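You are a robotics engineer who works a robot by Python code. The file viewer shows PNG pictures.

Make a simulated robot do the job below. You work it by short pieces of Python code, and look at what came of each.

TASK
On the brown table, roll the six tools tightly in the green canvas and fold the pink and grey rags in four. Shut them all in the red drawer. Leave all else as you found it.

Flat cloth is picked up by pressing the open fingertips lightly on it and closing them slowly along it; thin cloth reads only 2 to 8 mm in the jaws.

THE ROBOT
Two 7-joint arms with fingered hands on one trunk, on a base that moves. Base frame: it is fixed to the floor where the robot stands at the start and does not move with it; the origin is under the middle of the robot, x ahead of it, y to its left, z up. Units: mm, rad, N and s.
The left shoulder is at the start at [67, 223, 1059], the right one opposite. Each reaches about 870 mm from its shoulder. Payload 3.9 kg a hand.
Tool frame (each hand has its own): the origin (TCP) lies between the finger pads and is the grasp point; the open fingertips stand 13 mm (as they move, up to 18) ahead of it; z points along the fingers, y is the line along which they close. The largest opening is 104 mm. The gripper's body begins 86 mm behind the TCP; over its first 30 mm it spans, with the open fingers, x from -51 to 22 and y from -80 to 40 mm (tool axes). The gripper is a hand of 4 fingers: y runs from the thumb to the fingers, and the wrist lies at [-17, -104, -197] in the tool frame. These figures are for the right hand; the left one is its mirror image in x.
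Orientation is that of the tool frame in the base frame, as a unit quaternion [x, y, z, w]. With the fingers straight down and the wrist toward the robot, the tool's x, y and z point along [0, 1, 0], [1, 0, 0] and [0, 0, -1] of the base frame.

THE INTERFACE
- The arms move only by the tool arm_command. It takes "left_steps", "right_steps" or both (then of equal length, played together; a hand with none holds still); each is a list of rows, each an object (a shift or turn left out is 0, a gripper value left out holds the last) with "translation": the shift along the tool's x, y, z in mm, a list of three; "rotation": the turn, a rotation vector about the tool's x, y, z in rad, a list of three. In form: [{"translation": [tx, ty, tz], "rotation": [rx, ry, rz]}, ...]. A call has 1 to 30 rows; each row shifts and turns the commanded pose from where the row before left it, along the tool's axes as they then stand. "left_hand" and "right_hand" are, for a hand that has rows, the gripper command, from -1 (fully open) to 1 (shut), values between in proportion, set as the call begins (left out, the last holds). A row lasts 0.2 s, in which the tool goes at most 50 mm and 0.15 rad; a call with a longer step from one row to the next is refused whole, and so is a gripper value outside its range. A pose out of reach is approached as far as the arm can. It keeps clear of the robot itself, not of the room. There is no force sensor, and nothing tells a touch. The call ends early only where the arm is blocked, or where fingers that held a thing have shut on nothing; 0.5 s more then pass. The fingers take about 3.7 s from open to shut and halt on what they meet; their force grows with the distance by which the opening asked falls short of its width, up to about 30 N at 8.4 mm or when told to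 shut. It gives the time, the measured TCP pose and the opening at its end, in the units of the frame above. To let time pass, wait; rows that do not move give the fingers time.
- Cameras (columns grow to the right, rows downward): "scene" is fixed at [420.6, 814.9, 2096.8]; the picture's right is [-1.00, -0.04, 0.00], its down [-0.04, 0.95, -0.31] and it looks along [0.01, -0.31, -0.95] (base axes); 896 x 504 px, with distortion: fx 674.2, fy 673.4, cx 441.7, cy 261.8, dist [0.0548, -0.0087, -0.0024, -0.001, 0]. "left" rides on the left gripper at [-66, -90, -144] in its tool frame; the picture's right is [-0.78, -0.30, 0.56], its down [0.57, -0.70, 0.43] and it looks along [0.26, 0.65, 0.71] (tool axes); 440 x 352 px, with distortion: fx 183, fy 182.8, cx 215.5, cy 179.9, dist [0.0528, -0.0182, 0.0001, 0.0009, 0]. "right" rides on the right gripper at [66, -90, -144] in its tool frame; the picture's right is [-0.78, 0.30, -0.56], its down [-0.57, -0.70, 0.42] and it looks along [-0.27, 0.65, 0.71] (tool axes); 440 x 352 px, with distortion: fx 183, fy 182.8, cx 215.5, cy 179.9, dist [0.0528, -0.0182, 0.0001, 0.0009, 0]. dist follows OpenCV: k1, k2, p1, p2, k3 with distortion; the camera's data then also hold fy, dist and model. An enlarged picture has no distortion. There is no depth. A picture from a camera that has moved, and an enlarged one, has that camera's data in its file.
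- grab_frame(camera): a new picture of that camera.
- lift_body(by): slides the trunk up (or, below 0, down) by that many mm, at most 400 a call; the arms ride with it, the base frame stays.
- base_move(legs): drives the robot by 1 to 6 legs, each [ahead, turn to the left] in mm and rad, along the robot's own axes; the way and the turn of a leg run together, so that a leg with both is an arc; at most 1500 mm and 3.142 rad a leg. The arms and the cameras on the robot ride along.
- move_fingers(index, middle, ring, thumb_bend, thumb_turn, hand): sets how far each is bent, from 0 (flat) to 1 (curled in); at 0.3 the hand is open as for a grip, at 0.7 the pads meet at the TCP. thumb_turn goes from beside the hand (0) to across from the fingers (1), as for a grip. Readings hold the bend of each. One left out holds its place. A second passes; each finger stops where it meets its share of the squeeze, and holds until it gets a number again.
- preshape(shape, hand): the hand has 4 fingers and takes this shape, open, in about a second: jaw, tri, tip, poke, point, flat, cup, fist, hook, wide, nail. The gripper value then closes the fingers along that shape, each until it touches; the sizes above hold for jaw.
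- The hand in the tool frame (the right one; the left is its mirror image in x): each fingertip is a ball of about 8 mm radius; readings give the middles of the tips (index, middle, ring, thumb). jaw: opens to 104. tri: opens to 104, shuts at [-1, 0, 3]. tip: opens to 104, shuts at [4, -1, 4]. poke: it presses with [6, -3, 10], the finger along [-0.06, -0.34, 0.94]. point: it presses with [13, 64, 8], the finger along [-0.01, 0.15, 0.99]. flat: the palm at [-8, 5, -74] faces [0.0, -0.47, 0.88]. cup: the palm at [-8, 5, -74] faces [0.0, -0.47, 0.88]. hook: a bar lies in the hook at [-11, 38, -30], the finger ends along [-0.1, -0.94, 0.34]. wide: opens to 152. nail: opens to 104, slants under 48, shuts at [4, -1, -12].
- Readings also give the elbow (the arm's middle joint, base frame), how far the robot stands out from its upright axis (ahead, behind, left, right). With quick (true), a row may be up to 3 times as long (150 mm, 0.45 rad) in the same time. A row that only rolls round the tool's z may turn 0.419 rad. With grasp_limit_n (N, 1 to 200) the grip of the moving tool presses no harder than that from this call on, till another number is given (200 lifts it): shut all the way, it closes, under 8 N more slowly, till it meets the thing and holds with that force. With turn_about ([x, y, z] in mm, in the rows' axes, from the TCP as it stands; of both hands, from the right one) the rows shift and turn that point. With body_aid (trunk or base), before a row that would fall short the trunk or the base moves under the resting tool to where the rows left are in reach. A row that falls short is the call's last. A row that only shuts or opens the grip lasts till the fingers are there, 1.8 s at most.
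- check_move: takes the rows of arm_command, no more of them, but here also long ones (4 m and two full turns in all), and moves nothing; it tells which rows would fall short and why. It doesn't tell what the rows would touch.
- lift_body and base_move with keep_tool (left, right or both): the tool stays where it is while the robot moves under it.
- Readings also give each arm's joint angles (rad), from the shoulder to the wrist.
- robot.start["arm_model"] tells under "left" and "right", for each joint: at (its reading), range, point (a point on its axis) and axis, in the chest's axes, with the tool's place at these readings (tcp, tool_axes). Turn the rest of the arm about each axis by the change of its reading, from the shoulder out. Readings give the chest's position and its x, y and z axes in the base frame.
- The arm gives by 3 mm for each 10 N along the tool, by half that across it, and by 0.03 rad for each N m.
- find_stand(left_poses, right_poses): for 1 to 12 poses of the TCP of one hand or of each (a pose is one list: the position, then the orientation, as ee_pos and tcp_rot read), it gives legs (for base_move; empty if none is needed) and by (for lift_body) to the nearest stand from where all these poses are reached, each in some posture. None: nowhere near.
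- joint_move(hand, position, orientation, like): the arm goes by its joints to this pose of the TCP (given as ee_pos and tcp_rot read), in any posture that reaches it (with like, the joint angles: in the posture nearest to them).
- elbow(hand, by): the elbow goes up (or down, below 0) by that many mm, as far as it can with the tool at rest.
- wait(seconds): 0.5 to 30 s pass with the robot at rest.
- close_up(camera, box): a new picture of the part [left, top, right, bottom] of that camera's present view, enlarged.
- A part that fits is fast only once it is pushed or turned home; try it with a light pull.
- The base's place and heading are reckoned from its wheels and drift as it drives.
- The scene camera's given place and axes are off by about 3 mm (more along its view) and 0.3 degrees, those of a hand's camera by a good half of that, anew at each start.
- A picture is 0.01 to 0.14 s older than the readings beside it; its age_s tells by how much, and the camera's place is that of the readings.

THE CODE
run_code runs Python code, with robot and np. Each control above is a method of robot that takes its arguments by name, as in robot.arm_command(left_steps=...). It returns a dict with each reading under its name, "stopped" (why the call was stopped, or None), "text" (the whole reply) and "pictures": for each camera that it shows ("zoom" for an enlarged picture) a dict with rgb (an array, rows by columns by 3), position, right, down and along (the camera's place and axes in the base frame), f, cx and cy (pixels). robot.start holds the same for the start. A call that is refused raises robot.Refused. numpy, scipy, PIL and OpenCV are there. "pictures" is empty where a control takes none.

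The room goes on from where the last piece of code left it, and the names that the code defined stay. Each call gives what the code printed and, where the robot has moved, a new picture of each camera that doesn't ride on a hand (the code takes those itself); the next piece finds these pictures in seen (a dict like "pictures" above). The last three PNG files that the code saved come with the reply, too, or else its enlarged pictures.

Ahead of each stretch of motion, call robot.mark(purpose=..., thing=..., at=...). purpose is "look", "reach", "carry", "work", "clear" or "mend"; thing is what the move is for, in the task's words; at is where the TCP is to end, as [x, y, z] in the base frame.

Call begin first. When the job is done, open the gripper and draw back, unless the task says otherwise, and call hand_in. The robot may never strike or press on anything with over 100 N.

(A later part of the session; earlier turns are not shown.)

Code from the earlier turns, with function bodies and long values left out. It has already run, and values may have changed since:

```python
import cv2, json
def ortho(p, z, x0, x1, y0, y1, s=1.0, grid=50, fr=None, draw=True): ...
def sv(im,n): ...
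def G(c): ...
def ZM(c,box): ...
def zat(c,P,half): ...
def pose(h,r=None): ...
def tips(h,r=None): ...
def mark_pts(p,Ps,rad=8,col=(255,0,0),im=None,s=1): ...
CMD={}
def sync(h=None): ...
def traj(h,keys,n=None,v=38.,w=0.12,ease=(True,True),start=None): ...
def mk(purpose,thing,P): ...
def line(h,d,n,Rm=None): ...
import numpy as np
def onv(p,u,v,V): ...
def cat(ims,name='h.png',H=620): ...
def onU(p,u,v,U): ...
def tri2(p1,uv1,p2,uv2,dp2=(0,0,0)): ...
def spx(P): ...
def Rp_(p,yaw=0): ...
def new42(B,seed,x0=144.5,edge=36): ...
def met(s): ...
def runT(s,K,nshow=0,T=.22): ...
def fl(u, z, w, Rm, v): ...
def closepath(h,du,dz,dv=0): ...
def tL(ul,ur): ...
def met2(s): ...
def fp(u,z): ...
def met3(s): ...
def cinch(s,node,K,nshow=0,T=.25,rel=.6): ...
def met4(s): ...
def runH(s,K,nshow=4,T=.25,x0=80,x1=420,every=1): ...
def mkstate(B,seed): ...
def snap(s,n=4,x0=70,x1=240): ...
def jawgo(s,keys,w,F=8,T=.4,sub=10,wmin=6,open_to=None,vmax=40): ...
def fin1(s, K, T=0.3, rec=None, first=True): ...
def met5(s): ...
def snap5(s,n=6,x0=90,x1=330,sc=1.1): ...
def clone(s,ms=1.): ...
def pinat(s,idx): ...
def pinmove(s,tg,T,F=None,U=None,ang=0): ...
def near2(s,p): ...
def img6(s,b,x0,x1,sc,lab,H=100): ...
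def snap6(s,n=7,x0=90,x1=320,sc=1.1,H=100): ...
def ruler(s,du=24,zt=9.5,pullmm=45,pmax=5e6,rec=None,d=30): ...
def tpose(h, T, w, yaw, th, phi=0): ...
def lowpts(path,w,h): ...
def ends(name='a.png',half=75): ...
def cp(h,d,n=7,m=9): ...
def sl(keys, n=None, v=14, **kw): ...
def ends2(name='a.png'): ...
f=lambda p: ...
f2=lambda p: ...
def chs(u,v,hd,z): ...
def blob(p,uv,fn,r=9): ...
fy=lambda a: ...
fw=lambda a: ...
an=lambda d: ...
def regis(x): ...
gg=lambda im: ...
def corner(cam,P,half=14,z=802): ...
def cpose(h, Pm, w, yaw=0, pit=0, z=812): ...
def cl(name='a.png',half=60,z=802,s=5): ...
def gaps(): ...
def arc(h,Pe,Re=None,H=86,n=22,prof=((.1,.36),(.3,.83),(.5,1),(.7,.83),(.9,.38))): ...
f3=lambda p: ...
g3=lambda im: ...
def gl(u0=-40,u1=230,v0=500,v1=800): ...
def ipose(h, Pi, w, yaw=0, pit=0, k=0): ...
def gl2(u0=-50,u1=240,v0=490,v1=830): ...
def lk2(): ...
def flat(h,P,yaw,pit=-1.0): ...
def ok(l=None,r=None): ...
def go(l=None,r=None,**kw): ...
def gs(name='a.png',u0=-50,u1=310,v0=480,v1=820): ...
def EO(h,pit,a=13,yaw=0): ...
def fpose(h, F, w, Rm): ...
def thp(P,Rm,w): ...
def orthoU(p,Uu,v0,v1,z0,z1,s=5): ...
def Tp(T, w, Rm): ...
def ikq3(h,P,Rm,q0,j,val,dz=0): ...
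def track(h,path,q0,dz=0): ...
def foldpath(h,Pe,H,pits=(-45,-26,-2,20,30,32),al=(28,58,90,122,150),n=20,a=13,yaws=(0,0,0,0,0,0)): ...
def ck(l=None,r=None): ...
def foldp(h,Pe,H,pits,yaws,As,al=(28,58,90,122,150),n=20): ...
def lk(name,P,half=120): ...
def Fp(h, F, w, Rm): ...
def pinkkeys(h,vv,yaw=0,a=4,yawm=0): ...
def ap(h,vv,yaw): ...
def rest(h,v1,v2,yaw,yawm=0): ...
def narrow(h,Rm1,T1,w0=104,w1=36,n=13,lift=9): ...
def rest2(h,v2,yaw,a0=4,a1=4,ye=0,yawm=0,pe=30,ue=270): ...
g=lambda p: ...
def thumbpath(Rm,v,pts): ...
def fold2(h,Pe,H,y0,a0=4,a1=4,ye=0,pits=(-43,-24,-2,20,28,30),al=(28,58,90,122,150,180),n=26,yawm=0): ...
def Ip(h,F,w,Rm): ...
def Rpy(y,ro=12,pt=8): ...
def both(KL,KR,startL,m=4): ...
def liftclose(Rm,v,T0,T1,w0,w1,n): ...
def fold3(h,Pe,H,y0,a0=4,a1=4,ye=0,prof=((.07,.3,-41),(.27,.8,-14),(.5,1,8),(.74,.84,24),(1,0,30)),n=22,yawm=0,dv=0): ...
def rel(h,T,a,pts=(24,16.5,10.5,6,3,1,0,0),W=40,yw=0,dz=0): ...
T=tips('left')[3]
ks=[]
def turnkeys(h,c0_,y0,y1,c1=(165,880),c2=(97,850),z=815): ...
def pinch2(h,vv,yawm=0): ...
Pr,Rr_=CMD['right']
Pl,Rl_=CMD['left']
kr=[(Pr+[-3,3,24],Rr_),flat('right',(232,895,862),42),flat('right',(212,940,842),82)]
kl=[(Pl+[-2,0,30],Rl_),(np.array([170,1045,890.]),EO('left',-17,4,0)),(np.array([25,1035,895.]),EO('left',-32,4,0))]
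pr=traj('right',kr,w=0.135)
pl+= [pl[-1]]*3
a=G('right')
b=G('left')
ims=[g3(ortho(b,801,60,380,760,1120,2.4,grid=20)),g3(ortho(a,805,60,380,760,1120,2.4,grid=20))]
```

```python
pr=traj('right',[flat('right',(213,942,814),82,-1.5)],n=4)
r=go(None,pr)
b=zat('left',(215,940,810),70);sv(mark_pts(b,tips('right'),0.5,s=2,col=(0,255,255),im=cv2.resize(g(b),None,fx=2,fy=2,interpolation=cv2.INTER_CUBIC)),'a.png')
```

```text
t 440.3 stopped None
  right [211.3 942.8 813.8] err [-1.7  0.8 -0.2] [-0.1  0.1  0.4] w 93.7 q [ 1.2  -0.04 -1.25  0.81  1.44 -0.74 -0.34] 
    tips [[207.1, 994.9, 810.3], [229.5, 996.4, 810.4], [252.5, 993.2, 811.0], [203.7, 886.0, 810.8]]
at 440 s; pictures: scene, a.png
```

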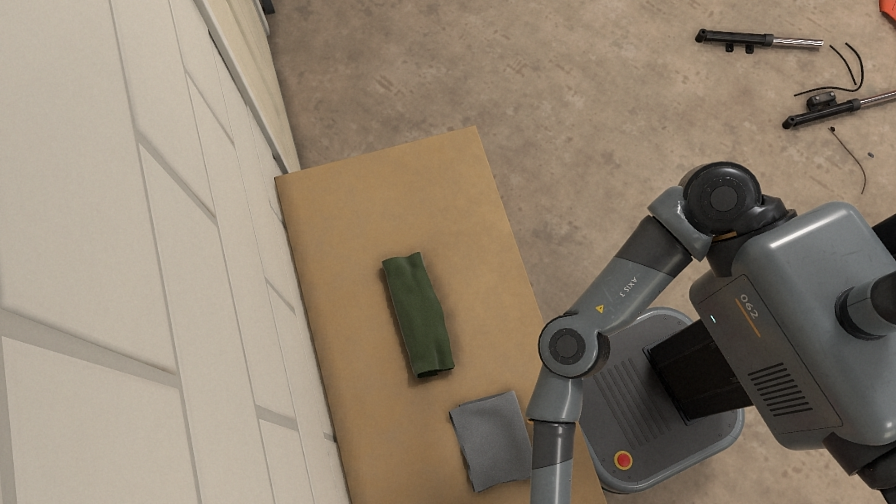

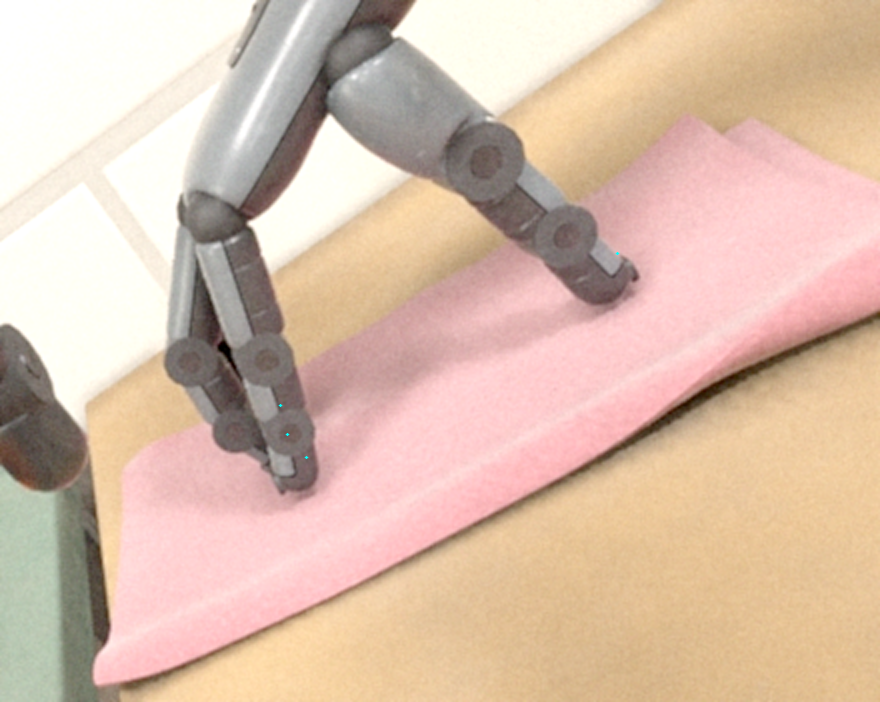

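```python
mk('work','pink rag',(150,862,812))
r=go(None,line('right',[0,0,-3],2))
ez=(pose('right')[0]-CMD['right'][0])[2]
z0=811 if ez>0.7 else 809.5
ks=[flat('right',(209,918,z0),70,-1.5),flat('right',(195,885,z0),42,-1.5),flat('right',(172,864,811),12,-1.5),flat('right',(155,858,811),2,-1.5)]
pr=traj('right',ks,w=0.1)
if z0<811: r=go(None,line('right',[0,0,-1.5],1));pr=traj('right',ks,w=0.1)
print(len(pr))
r=go(None,pr)
a=G('right');b=G('left')
ims=[g3(ortho(b,801,-20,340,700,1060,2.2,grid=20)),g3(ortho(a,805,-20,340,700,1060,2.2,grid=20))]
for im in ims:
    for t in tips('right'): cv2.circle(im,(int((1060-t[1])*2.2),int((340-t[0])*2.2)),16,(255,0,0),1)
sv(np.hstack(ims),'b.png')
cat([f(b),f(a)],'a.png',H=700)
```

```text
t 440.9 stopped None
  right [211.4 942.8 812.5] err [-1.6  0.8  1.5] [-0.  -0.   0.3] w 93.7 q [ 1.23 -0.04 -1.3   0.8   1.51 -0.71 -0.35] 
    tips [[207.3, 994.9, 809.1], [229.8, 996.4, 809.3], [252.7, 993.2, 809.8], [203.4, 886.1, 809.2]]
16
t 444.5 stopped None
  right [153.7 859.2 813.3] err [-1.3  1.2  2.3] [0.2 0.3 0.4] w 88.1 q [ 0.84  0.11 -1.36  1.47  0.15 -1.46  1.69] 
    tips [[204.3, 872.5, 809.7], [209.7, 850.6, 809.7], [210.6, 827.4, 810.2], [103.1, 858.6, 809.4]]
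at 445 s; pictures: scene, b.png, a.png
```

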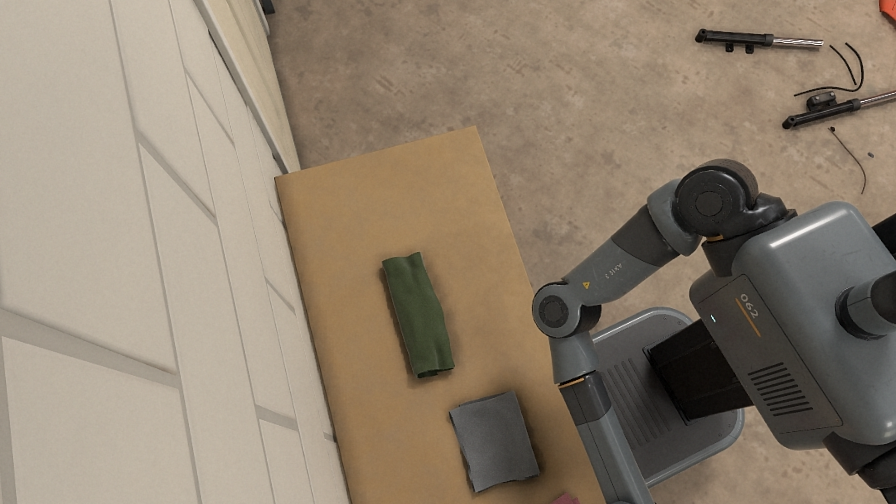

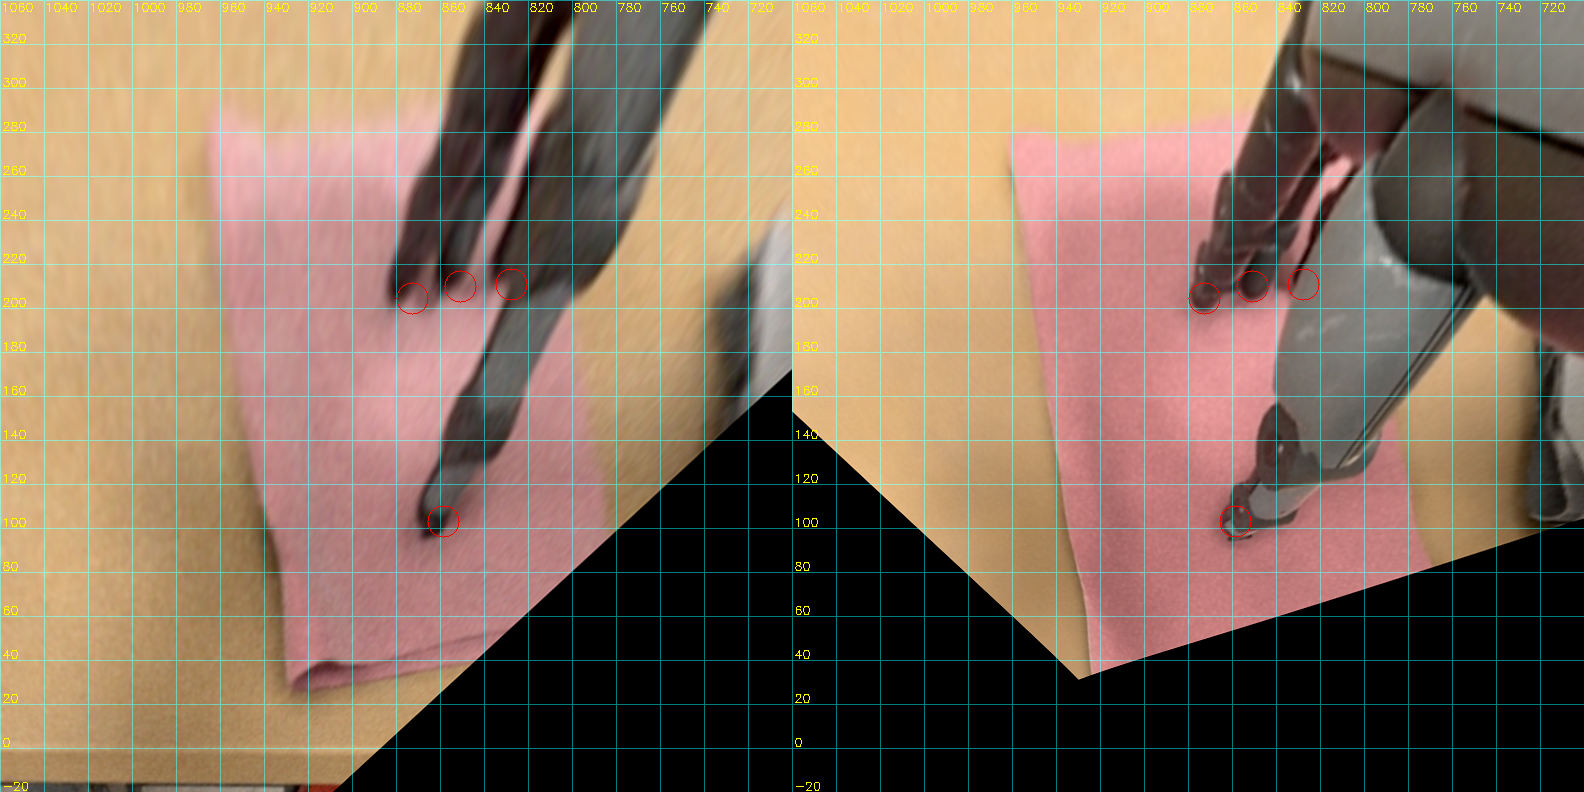

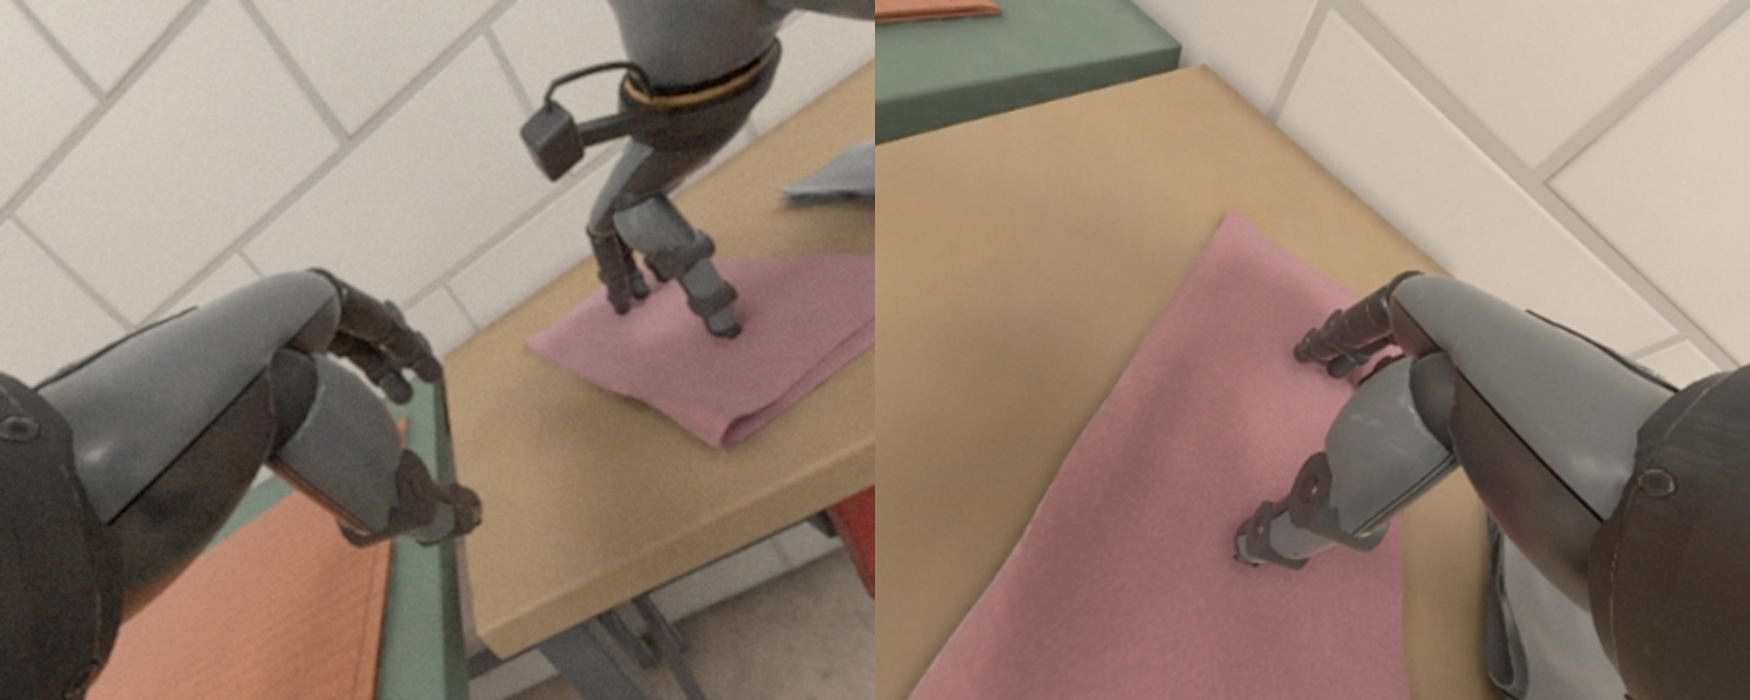

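```python
z=ZM('scene',[480,420,640,504]);b=zat('left',(40,850,803),110)
sv(np.hstack([g3(ortho(z,803,0,140,720,840,4,grid=10)),g3(ortho(b,800,0,140,760,980,4,grid=10))]),'b.png')
sv(cv2.resize(g(b),None,fx=2,fy=2),'a.png')
```

```text
at 447 s; pictures: b.png, a.png
```

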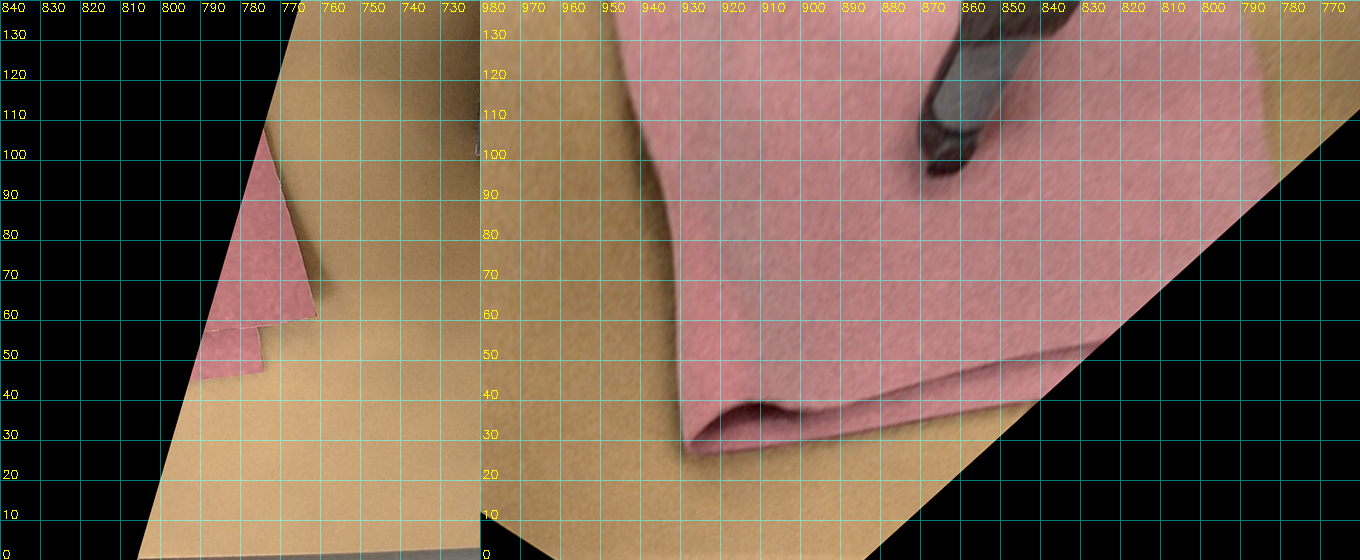

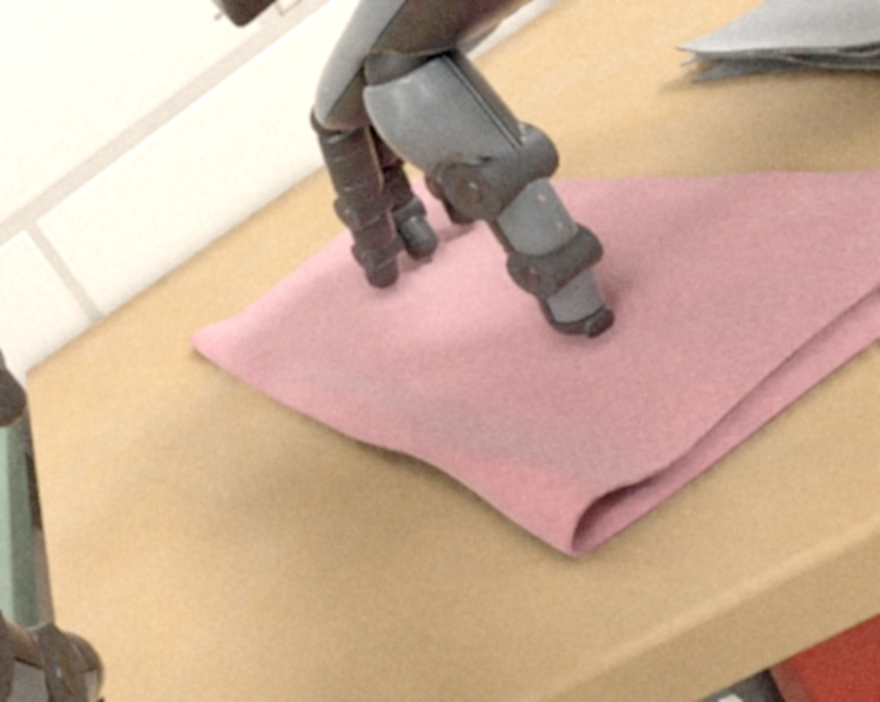

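```python
ks=[flat('right',(138,850,811.7),-5,-1.5),flat('right',(112,845,812),-7.5,-1.5),flat('right',(84,844,812),-7.5,-1.5)]
pr=traj('right',ks,v=14)
print(len(pr));mk('work','pink rag',pr[-1][0])
r=go(None,pr)
a=G('right');b=G('left');z=ZM('scene',[480,420,640,504])
ims=[g3(ortho(z,801,-60,260,720,840,2.4,grid=20)),g3(ortho(b,800,-60,260,720,1000,2.4,grid=20)),g3(ortho(a,804,-60,260,720,1000,2.4,grid=20))]
sv(np.hstack(ims),'b.png')
cat([f(b),f(a)],'a.png',H=700)
```

```text
7
t 448.5 stopped None
  right [ 83.3 844.9 814.1] err [-0.7  0.9  2.1] [0.1 0.3 0.2] w 88.1 q [ 0.73  0.06 -1.42  1.59  0.05 -1.72  1.88] 
    tips [[136.0, 850.6, 810.9], [136.2, 826.8, 810.2], [133.9, 803.9, 811.1], [33.3, 852.8, 810.1]]
at 449 s; pictures: scene, b.png, a.png
```

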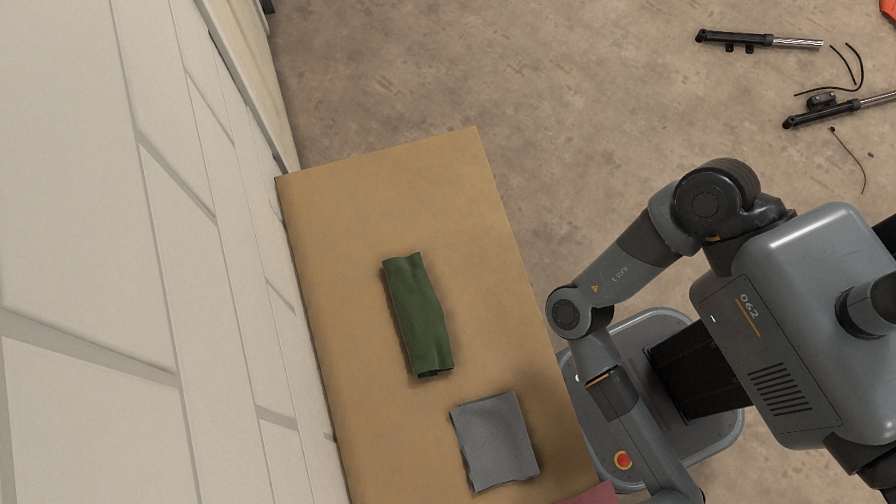

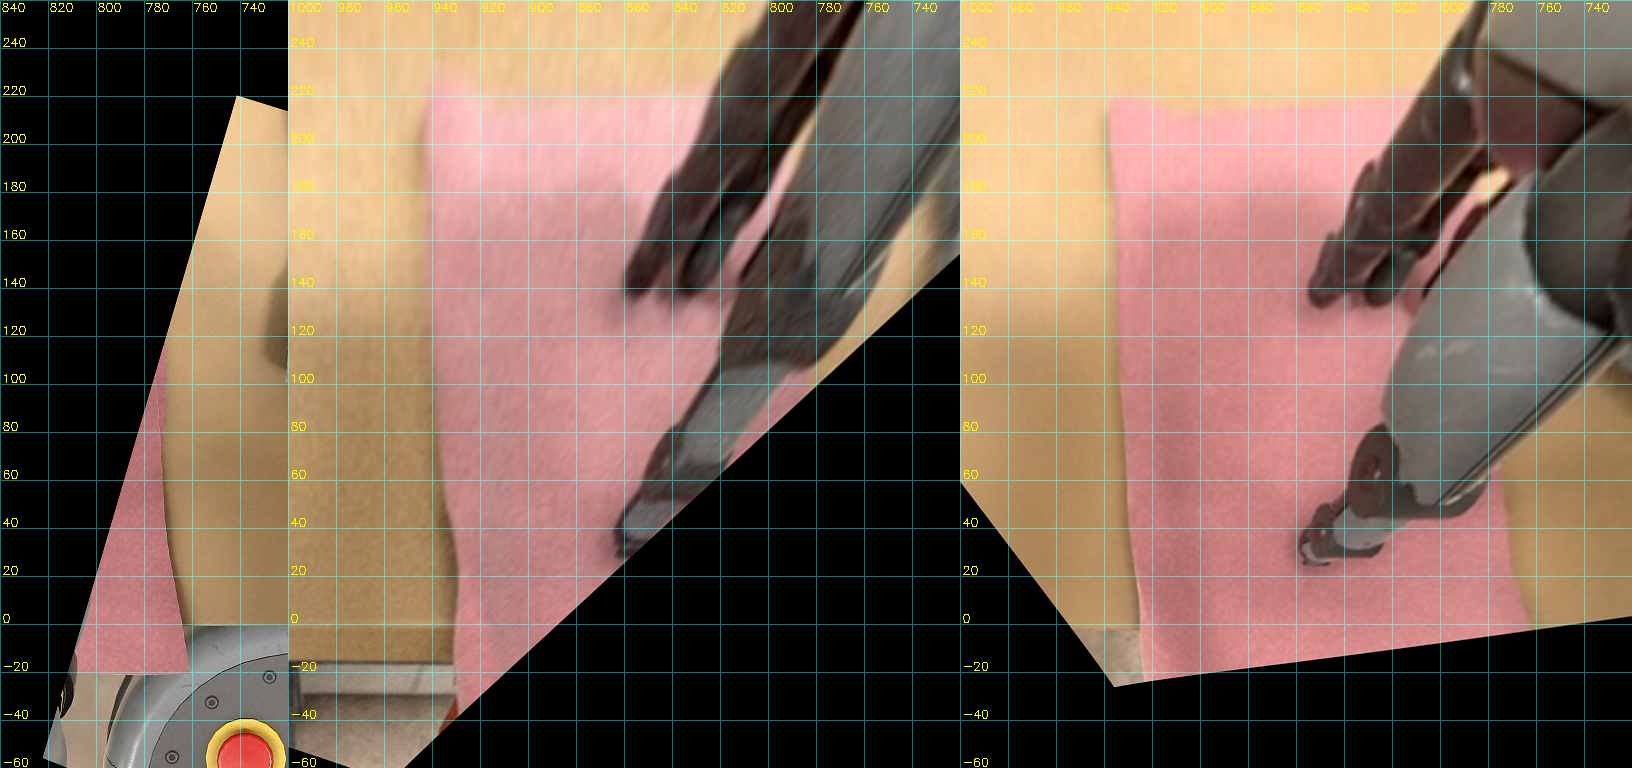

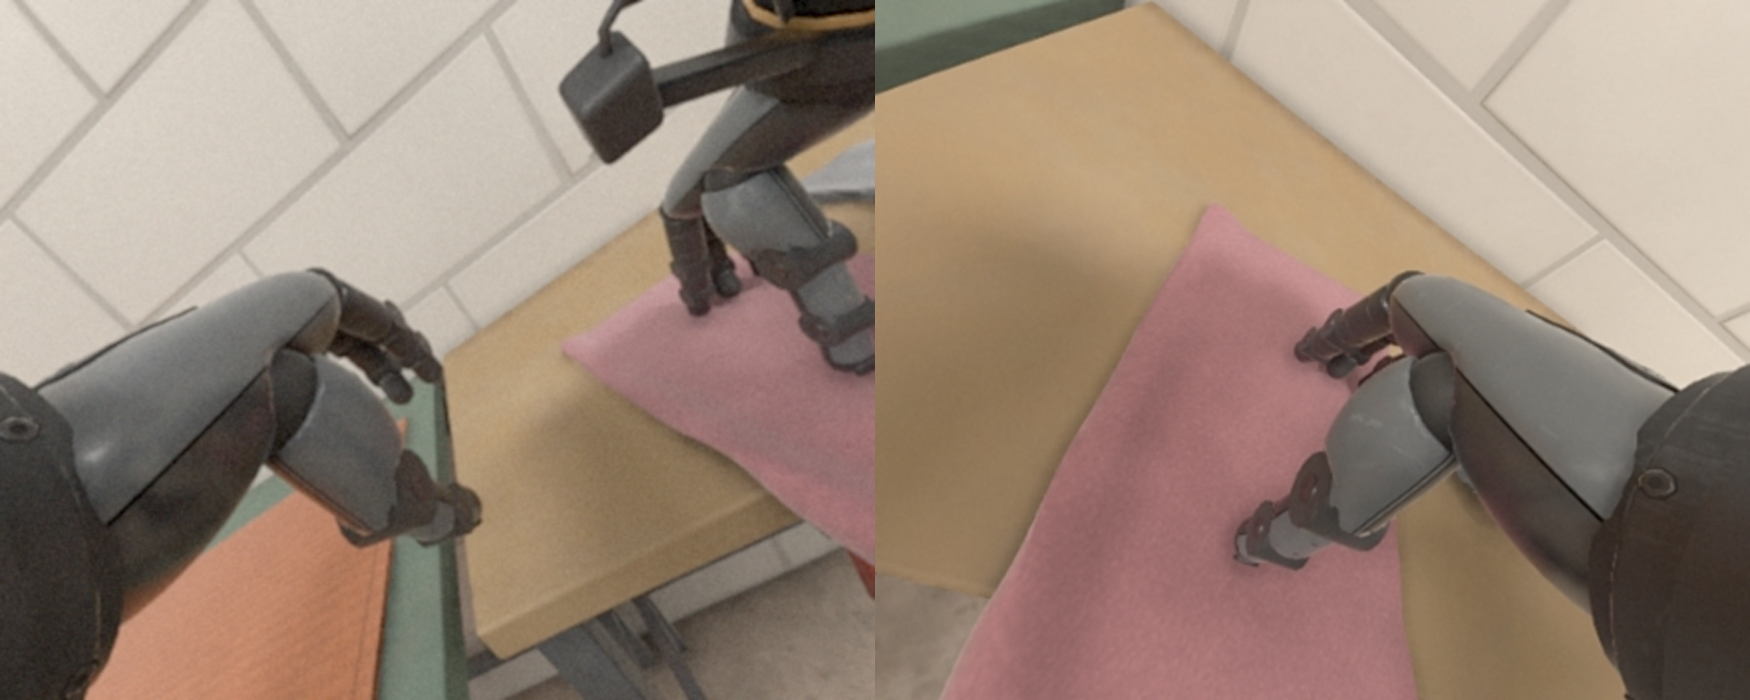

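```python
RmL,RmR=EO('left',-52,14,0),EO('right',-52,14,0)
Pr,Rr_=CMD['right'];Pl,Rl_=CMD['left']
kr=[(Pr+[-3,-3,22],Rr_),(np.array([20,812,858.]),EO('right',-24,10,0)),Tp((-62,798,806),60,EO('right',-46,14,0)),Tp((-52,797,768),60,RmR)]
kl=[(np.array([-5,990,872.]),EO('left',-40,8,0)),Tp((-62,925,806),60,EO('left',-49,13,0)),Tp((-50,907,765),60,RmL)]
pr=traj('right',kr,v=28);pl=traj('left',kl,n=len(pr))
for i,((P,Rm),(Q,Qm)) in enumerate(zip(pl,pr)):
    w=max(60,88-5.6*(i+1));print(thp(P,Rm,60).round(0),(P+Rm@[0,38,4]).round(0),thp(Q,Qm,w).round(0),(Q+Qm@[0,w/2+8,4]).round(0),(P+Rm@[-66,-90,-144]-Q-Qm@[66,-90,-144]).round(0))
def pinch3(h,vv,yawm=0):
    return [Tp((-6,vv,757),62,EO(h,-52,14)),Tp((-20,vv,800),0,EO(h,-52,14))]+[(np.array([u,vv,z]),EO(h,pt,14,ym*yawm)) for u,z,pt,ym in ((0,838,-41,.4),(38,878,-14,1),(88,895,8,.7),(138,880,24,.25),(190,825,30,0))]
print(len(pr),ck(pl,pr))
for ym in (0,-12): print(ck(pl+pinch3('left',907,ym),pr+pinch3('right',797)))
```

```text
[ -11. 1030.  868.] [  54. 1027.  909.] [ 33. 850. 820.] [132. 837. 821.] [-135.   66.   -4.]
[ -18. 1019.  861.] [  45. 1015.  905.] [ 28. 842. 837.] [121. 832. 840.] [-135.   66.  -32.]
[ -26. 1005.  853.] [  35. 1000.  899.] [ 17. 831. 841.] [105. 827. 852.] [-117.   71.  -46.]
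[-34. 991. 844.] [ 26. 985. 893.] [  8. 822. 842.] [ 89. 823. 859.] [-101.   75.  -55.]
[-41. 977. 837.] [ 16. 970. 888.] [ -1. 815. 842.] [ 72. 819. 865.] [-85.  77. -58.]
[-49. 962. 830.] [  6. 954. 883.] [-14. 809. 840.] [ 56. 816. 870.] [-69.  77. -56.]
[-56. 947. 823.] [ -3. 939. 877.] [-30. 805. 834.] [ 36. 813. 872.] [-50.  73. -50.]
[-61. 933. 813.] [-10. 923. 870.] [-47. 801. 826.] [ 15. 811. 870.] [-30.  68. -42.]
[-61. 920. 799.] [-11. 911. 857.] [-60. 799. 815.] [ -3. 809. 866.] [ -9.  63. -35.]
[-57. 912. 783.] [ -8. 902. 842.] [-60. 798. 795.] [ -9. 808. 852.] [  1.  60. -20.]
[-53. 909. 771.] [ -5. 898. 831.] [-55. 797. 777.] [ -7. 807. 836.] [ 2. 57. -8.]
[-50. 907. 765.] [ -3. 897. 825.] [-52. 797. 768.] [ -5. 807. 828.] [ 2. 55. -3.]
12 OK
OK
OK
at 451 s; pictures: scene
```

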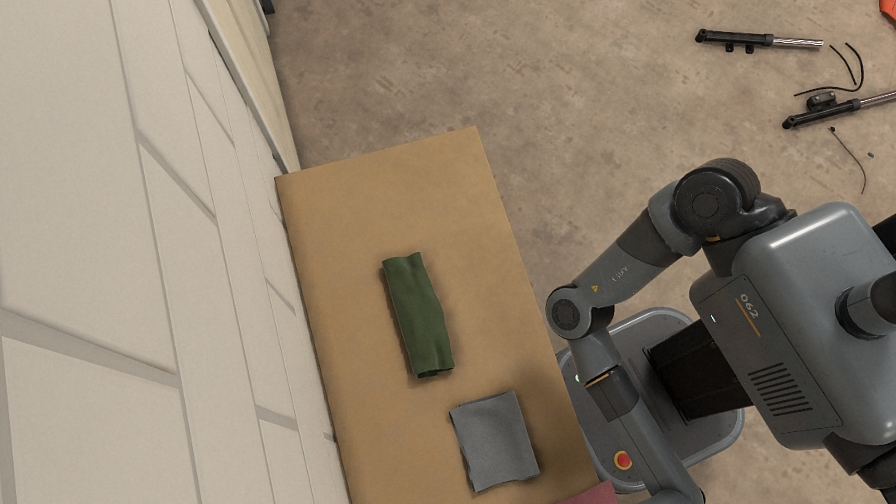

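```python
mk('reach','pink rag',pr[-1][0])
r=go(pl[:1],pr[:1],quiet=True)
r=go(pl[1:],pr[1:],lw=60,rw=60)
if r and r['stopped']: sync()
a=G('right');b=G('left')
sv(np.vstack([g3(orthoU(p,-20,740,980,745,830,6)) for p in (b,a)]),'b.png')
print(b['position'],a['position'])
pL,pR=lk('a.png',(-20,850,790),130)
z=ZM('scene',[520,440,640,504]);sv(g3(ortho(z,790,-60,60,740,830,5,grid=10)),'c.png')
```

```text
t 454.1 stopped None
  left [-28.8 902.2 796.1] err [-0.3 -0.3 -1.2] [-0.2  0.2 -0.1] w 60.4 q [-0.88  0.55 -0.32  1.97  0.    0.6   0.21] 
    tips [[-5.7, 886.8, 822.7], [-0.4, 908.1, 822.3], [2.3, 928.8, 824.4], [-49.0, 906.9, 764.2]]
  right [-31.9 801.8 799.9] err [-1.4  0.3 -0.4] [0.1 0.1 0.1] w 59.4 q [ 0.48  0.1  -1.95  1.42 -1.02 -1.83  2.04] 
    tips [[-8.6, 817.1, 827.6], [-3.0, 796.6, 826.7], [-1.0, 775.6, 828.5], [-52.9, 797.0, 767.2]]
[-207.63  879.34  815.7 ] [-211.57  824.29  819.3 ]
at 454 s; pictures: scene, b.png, a.png, c.png
```

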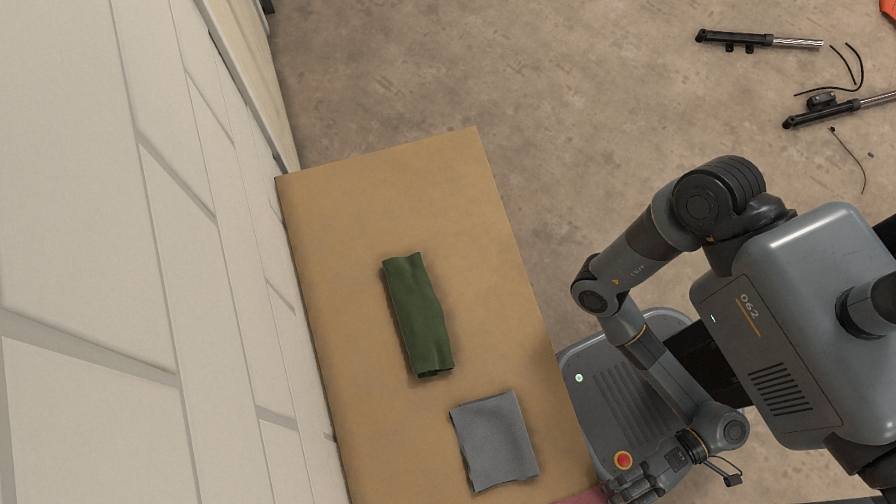

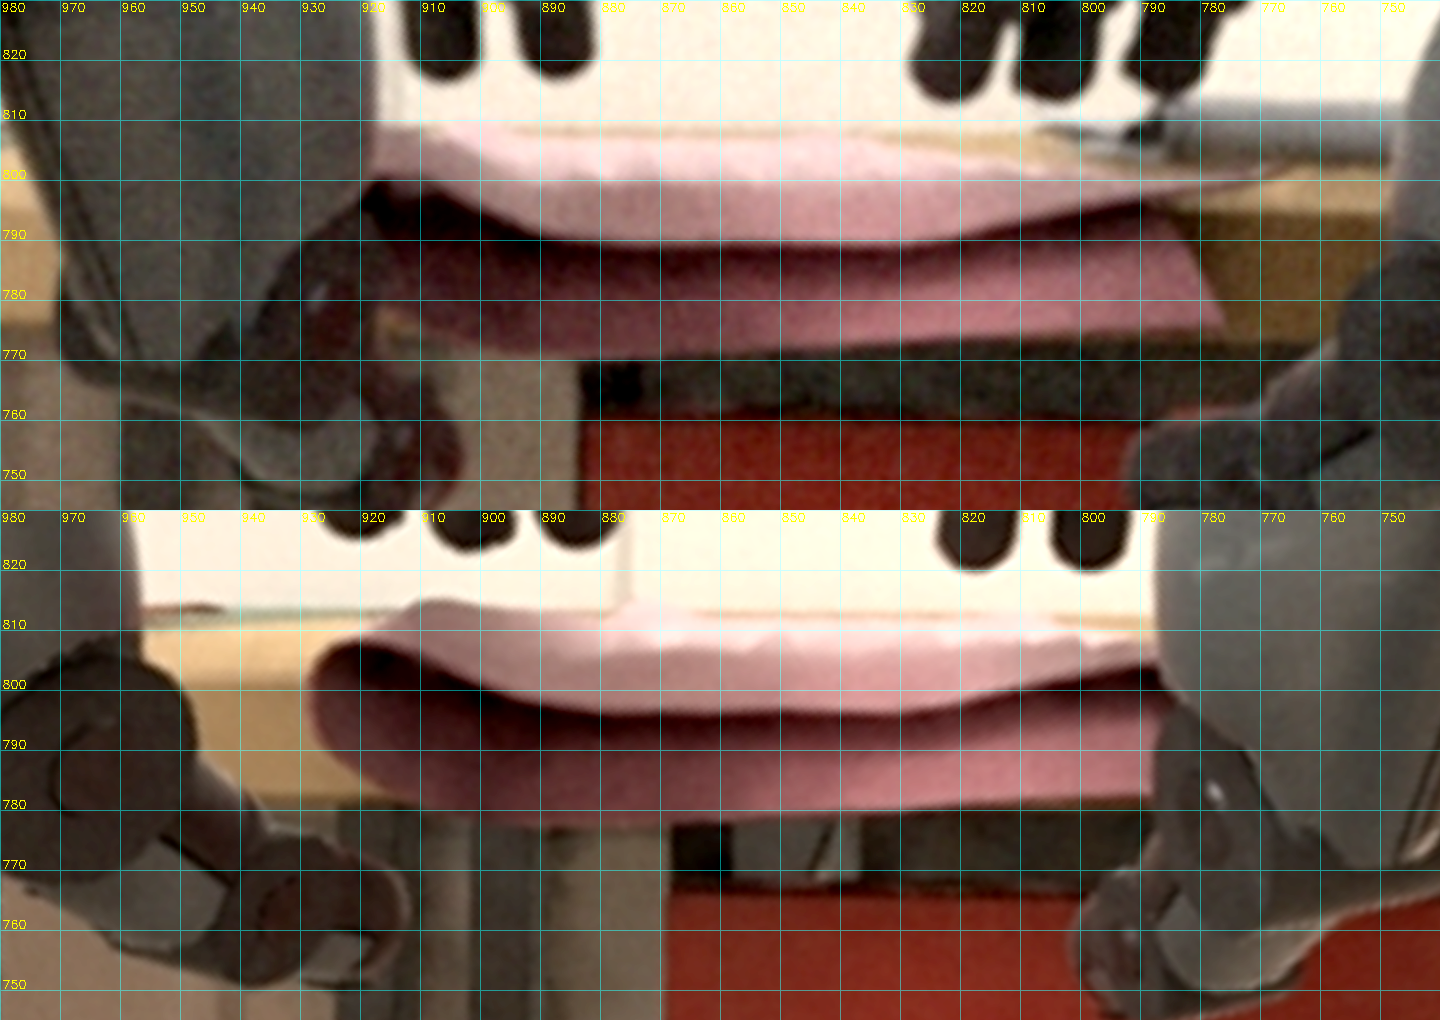

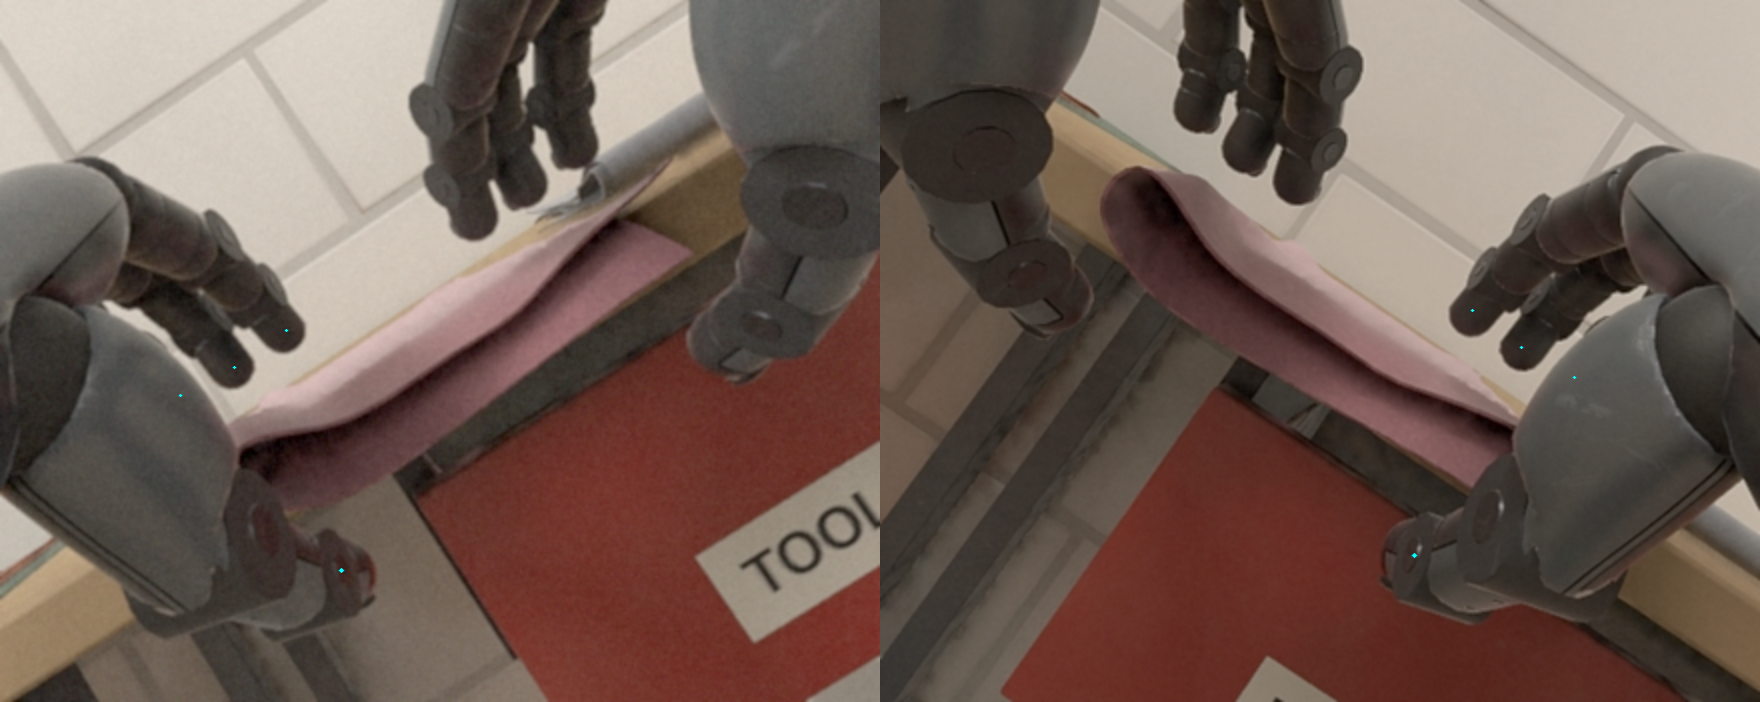

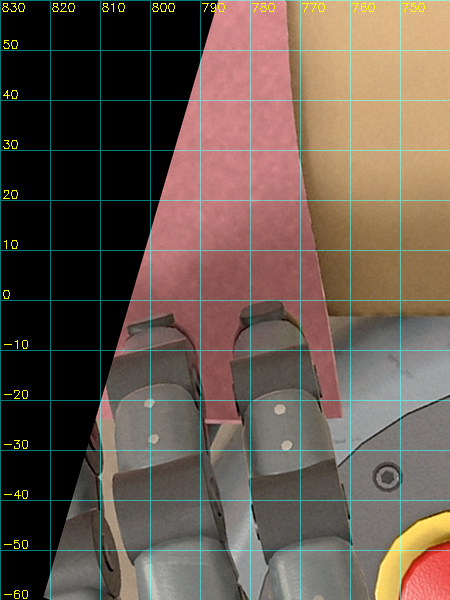

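```python
RmL,RmR=EO('left',-52,15,0),EO('right',-52,15,0)
W=60
pl=traj('left',[Tp((-32,905,760.5),W,RmL),Tp((-7,904,760.5),W,RmL)],n=5)
pr=traj('right',[Tp((-32,797,767),W,RmR),Tp((-3,797,767),W,RmR)],n=5)
pl+=traj('left',[Tp((u,904,z),W,RmL) for u,z in ((-9.5,765),(-12.5,773),(-14.5,783),(-15,790))],n=6,start=pl[-1])
pr+=traj('right',[Tp((u,797,z),W,RmR) for u,z in ((-8.5,772.5),(-11.5,782),(-12.5,791),(-12.5,797))],n=6,start=pr[-1])
for (P,Rm),(Q,Qm) in zip(pl,pr): print(thp(P,Rm,W).round(1),(P+Rm@[0,W/2+8,4]).round(0),thp(Q,Qm,W).round(1),(Q+Qm@[0,W/2+8,4]).round(0))
r=go(pl,pr)
a=G('right');b=G('left')
sv(np.vstack([g3(orthoU(p,-28,740,980,760,845,6)) for p in (b,a)]),'b.png')
b,a=ends('a.png',60)
```

```text
[-44.5 906.2 763. ] [  3. 896. 823.] [-45.4 797.  767.5] [  2. 808. 827.]
[-33.7 905.1 760.6] [ 13. 894. 820.] [-33. 797. 767.] [ 14. 808. 827.]
[-20.7 904.4 760.5] [ 26. 893. 820.] [-18.3 797.  767. ] [ 29. 808. 827.]
[-11.6 904.  760.5] [ 36. 893. 820.] [ -8.1 797.  767. ] [ 39. 808. 827.]
[ -7.  904.  760.5] [ 40. 893. 820.] [ -3. 797. 767.] [ 44. 808. 827.]
[ -8.6 904.  763.3] [ 39. 893. 823.] [ -5.7 797.  769.1] [ 41. 808. 829.]
[-11.1 904.  768.8] [ 36. 893. 829.] [ -9.3 797.  774.3] [ 38. 808. 834.]
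[-13.2 904.  775.6] [ 34. 893. 835.] [-11.4 797.  781.6] [ 36. 808. 841.]
[-14.5 904.  782.6] [ 33. 893. 842.] [-12.4 797.  789.1] [ 35. 808. 849.]
[-14.9 904.  787.5] [ 32. 893. 847.] [-12.5 797.  794.4] [ 35. 808. 854.]
[-15. 904. 790.] [ 32. 893. 850.] [-12.5 797.  797. ] [ 35. 808. 857.]
t 456.6 stopped None
  left [  6.4 899.7 821.9] err [ 0.   0.5 -0.4] [-0.1  0.2  0. ] w 60.4 q [-0.82  0.56 -0.32  2.04  0.    0.48  0.25] 
    tips [[29.3, 883.9, 848.5], [34.9, 905.2, 848.1], [38.0, 925.9, 850.2], [-13.7, 904.7, 790.0]]
  right [  7.8 802.4 828.9] err [-1.1  0.6 -0.4] [-0.   0.1 -0.2] w 59.4 q [ 0.46  0.2  -1.8   1.53 -1.11 -1.7   1.94] 
    tips [[30.9, 818.1, 856.6], [36.8, 797.6, 855.7], [39.0, 776.7, 857.5], [-13.1, 797.4, 796.2]]
at 457 s; pictures: scene, b.png, a.png
```

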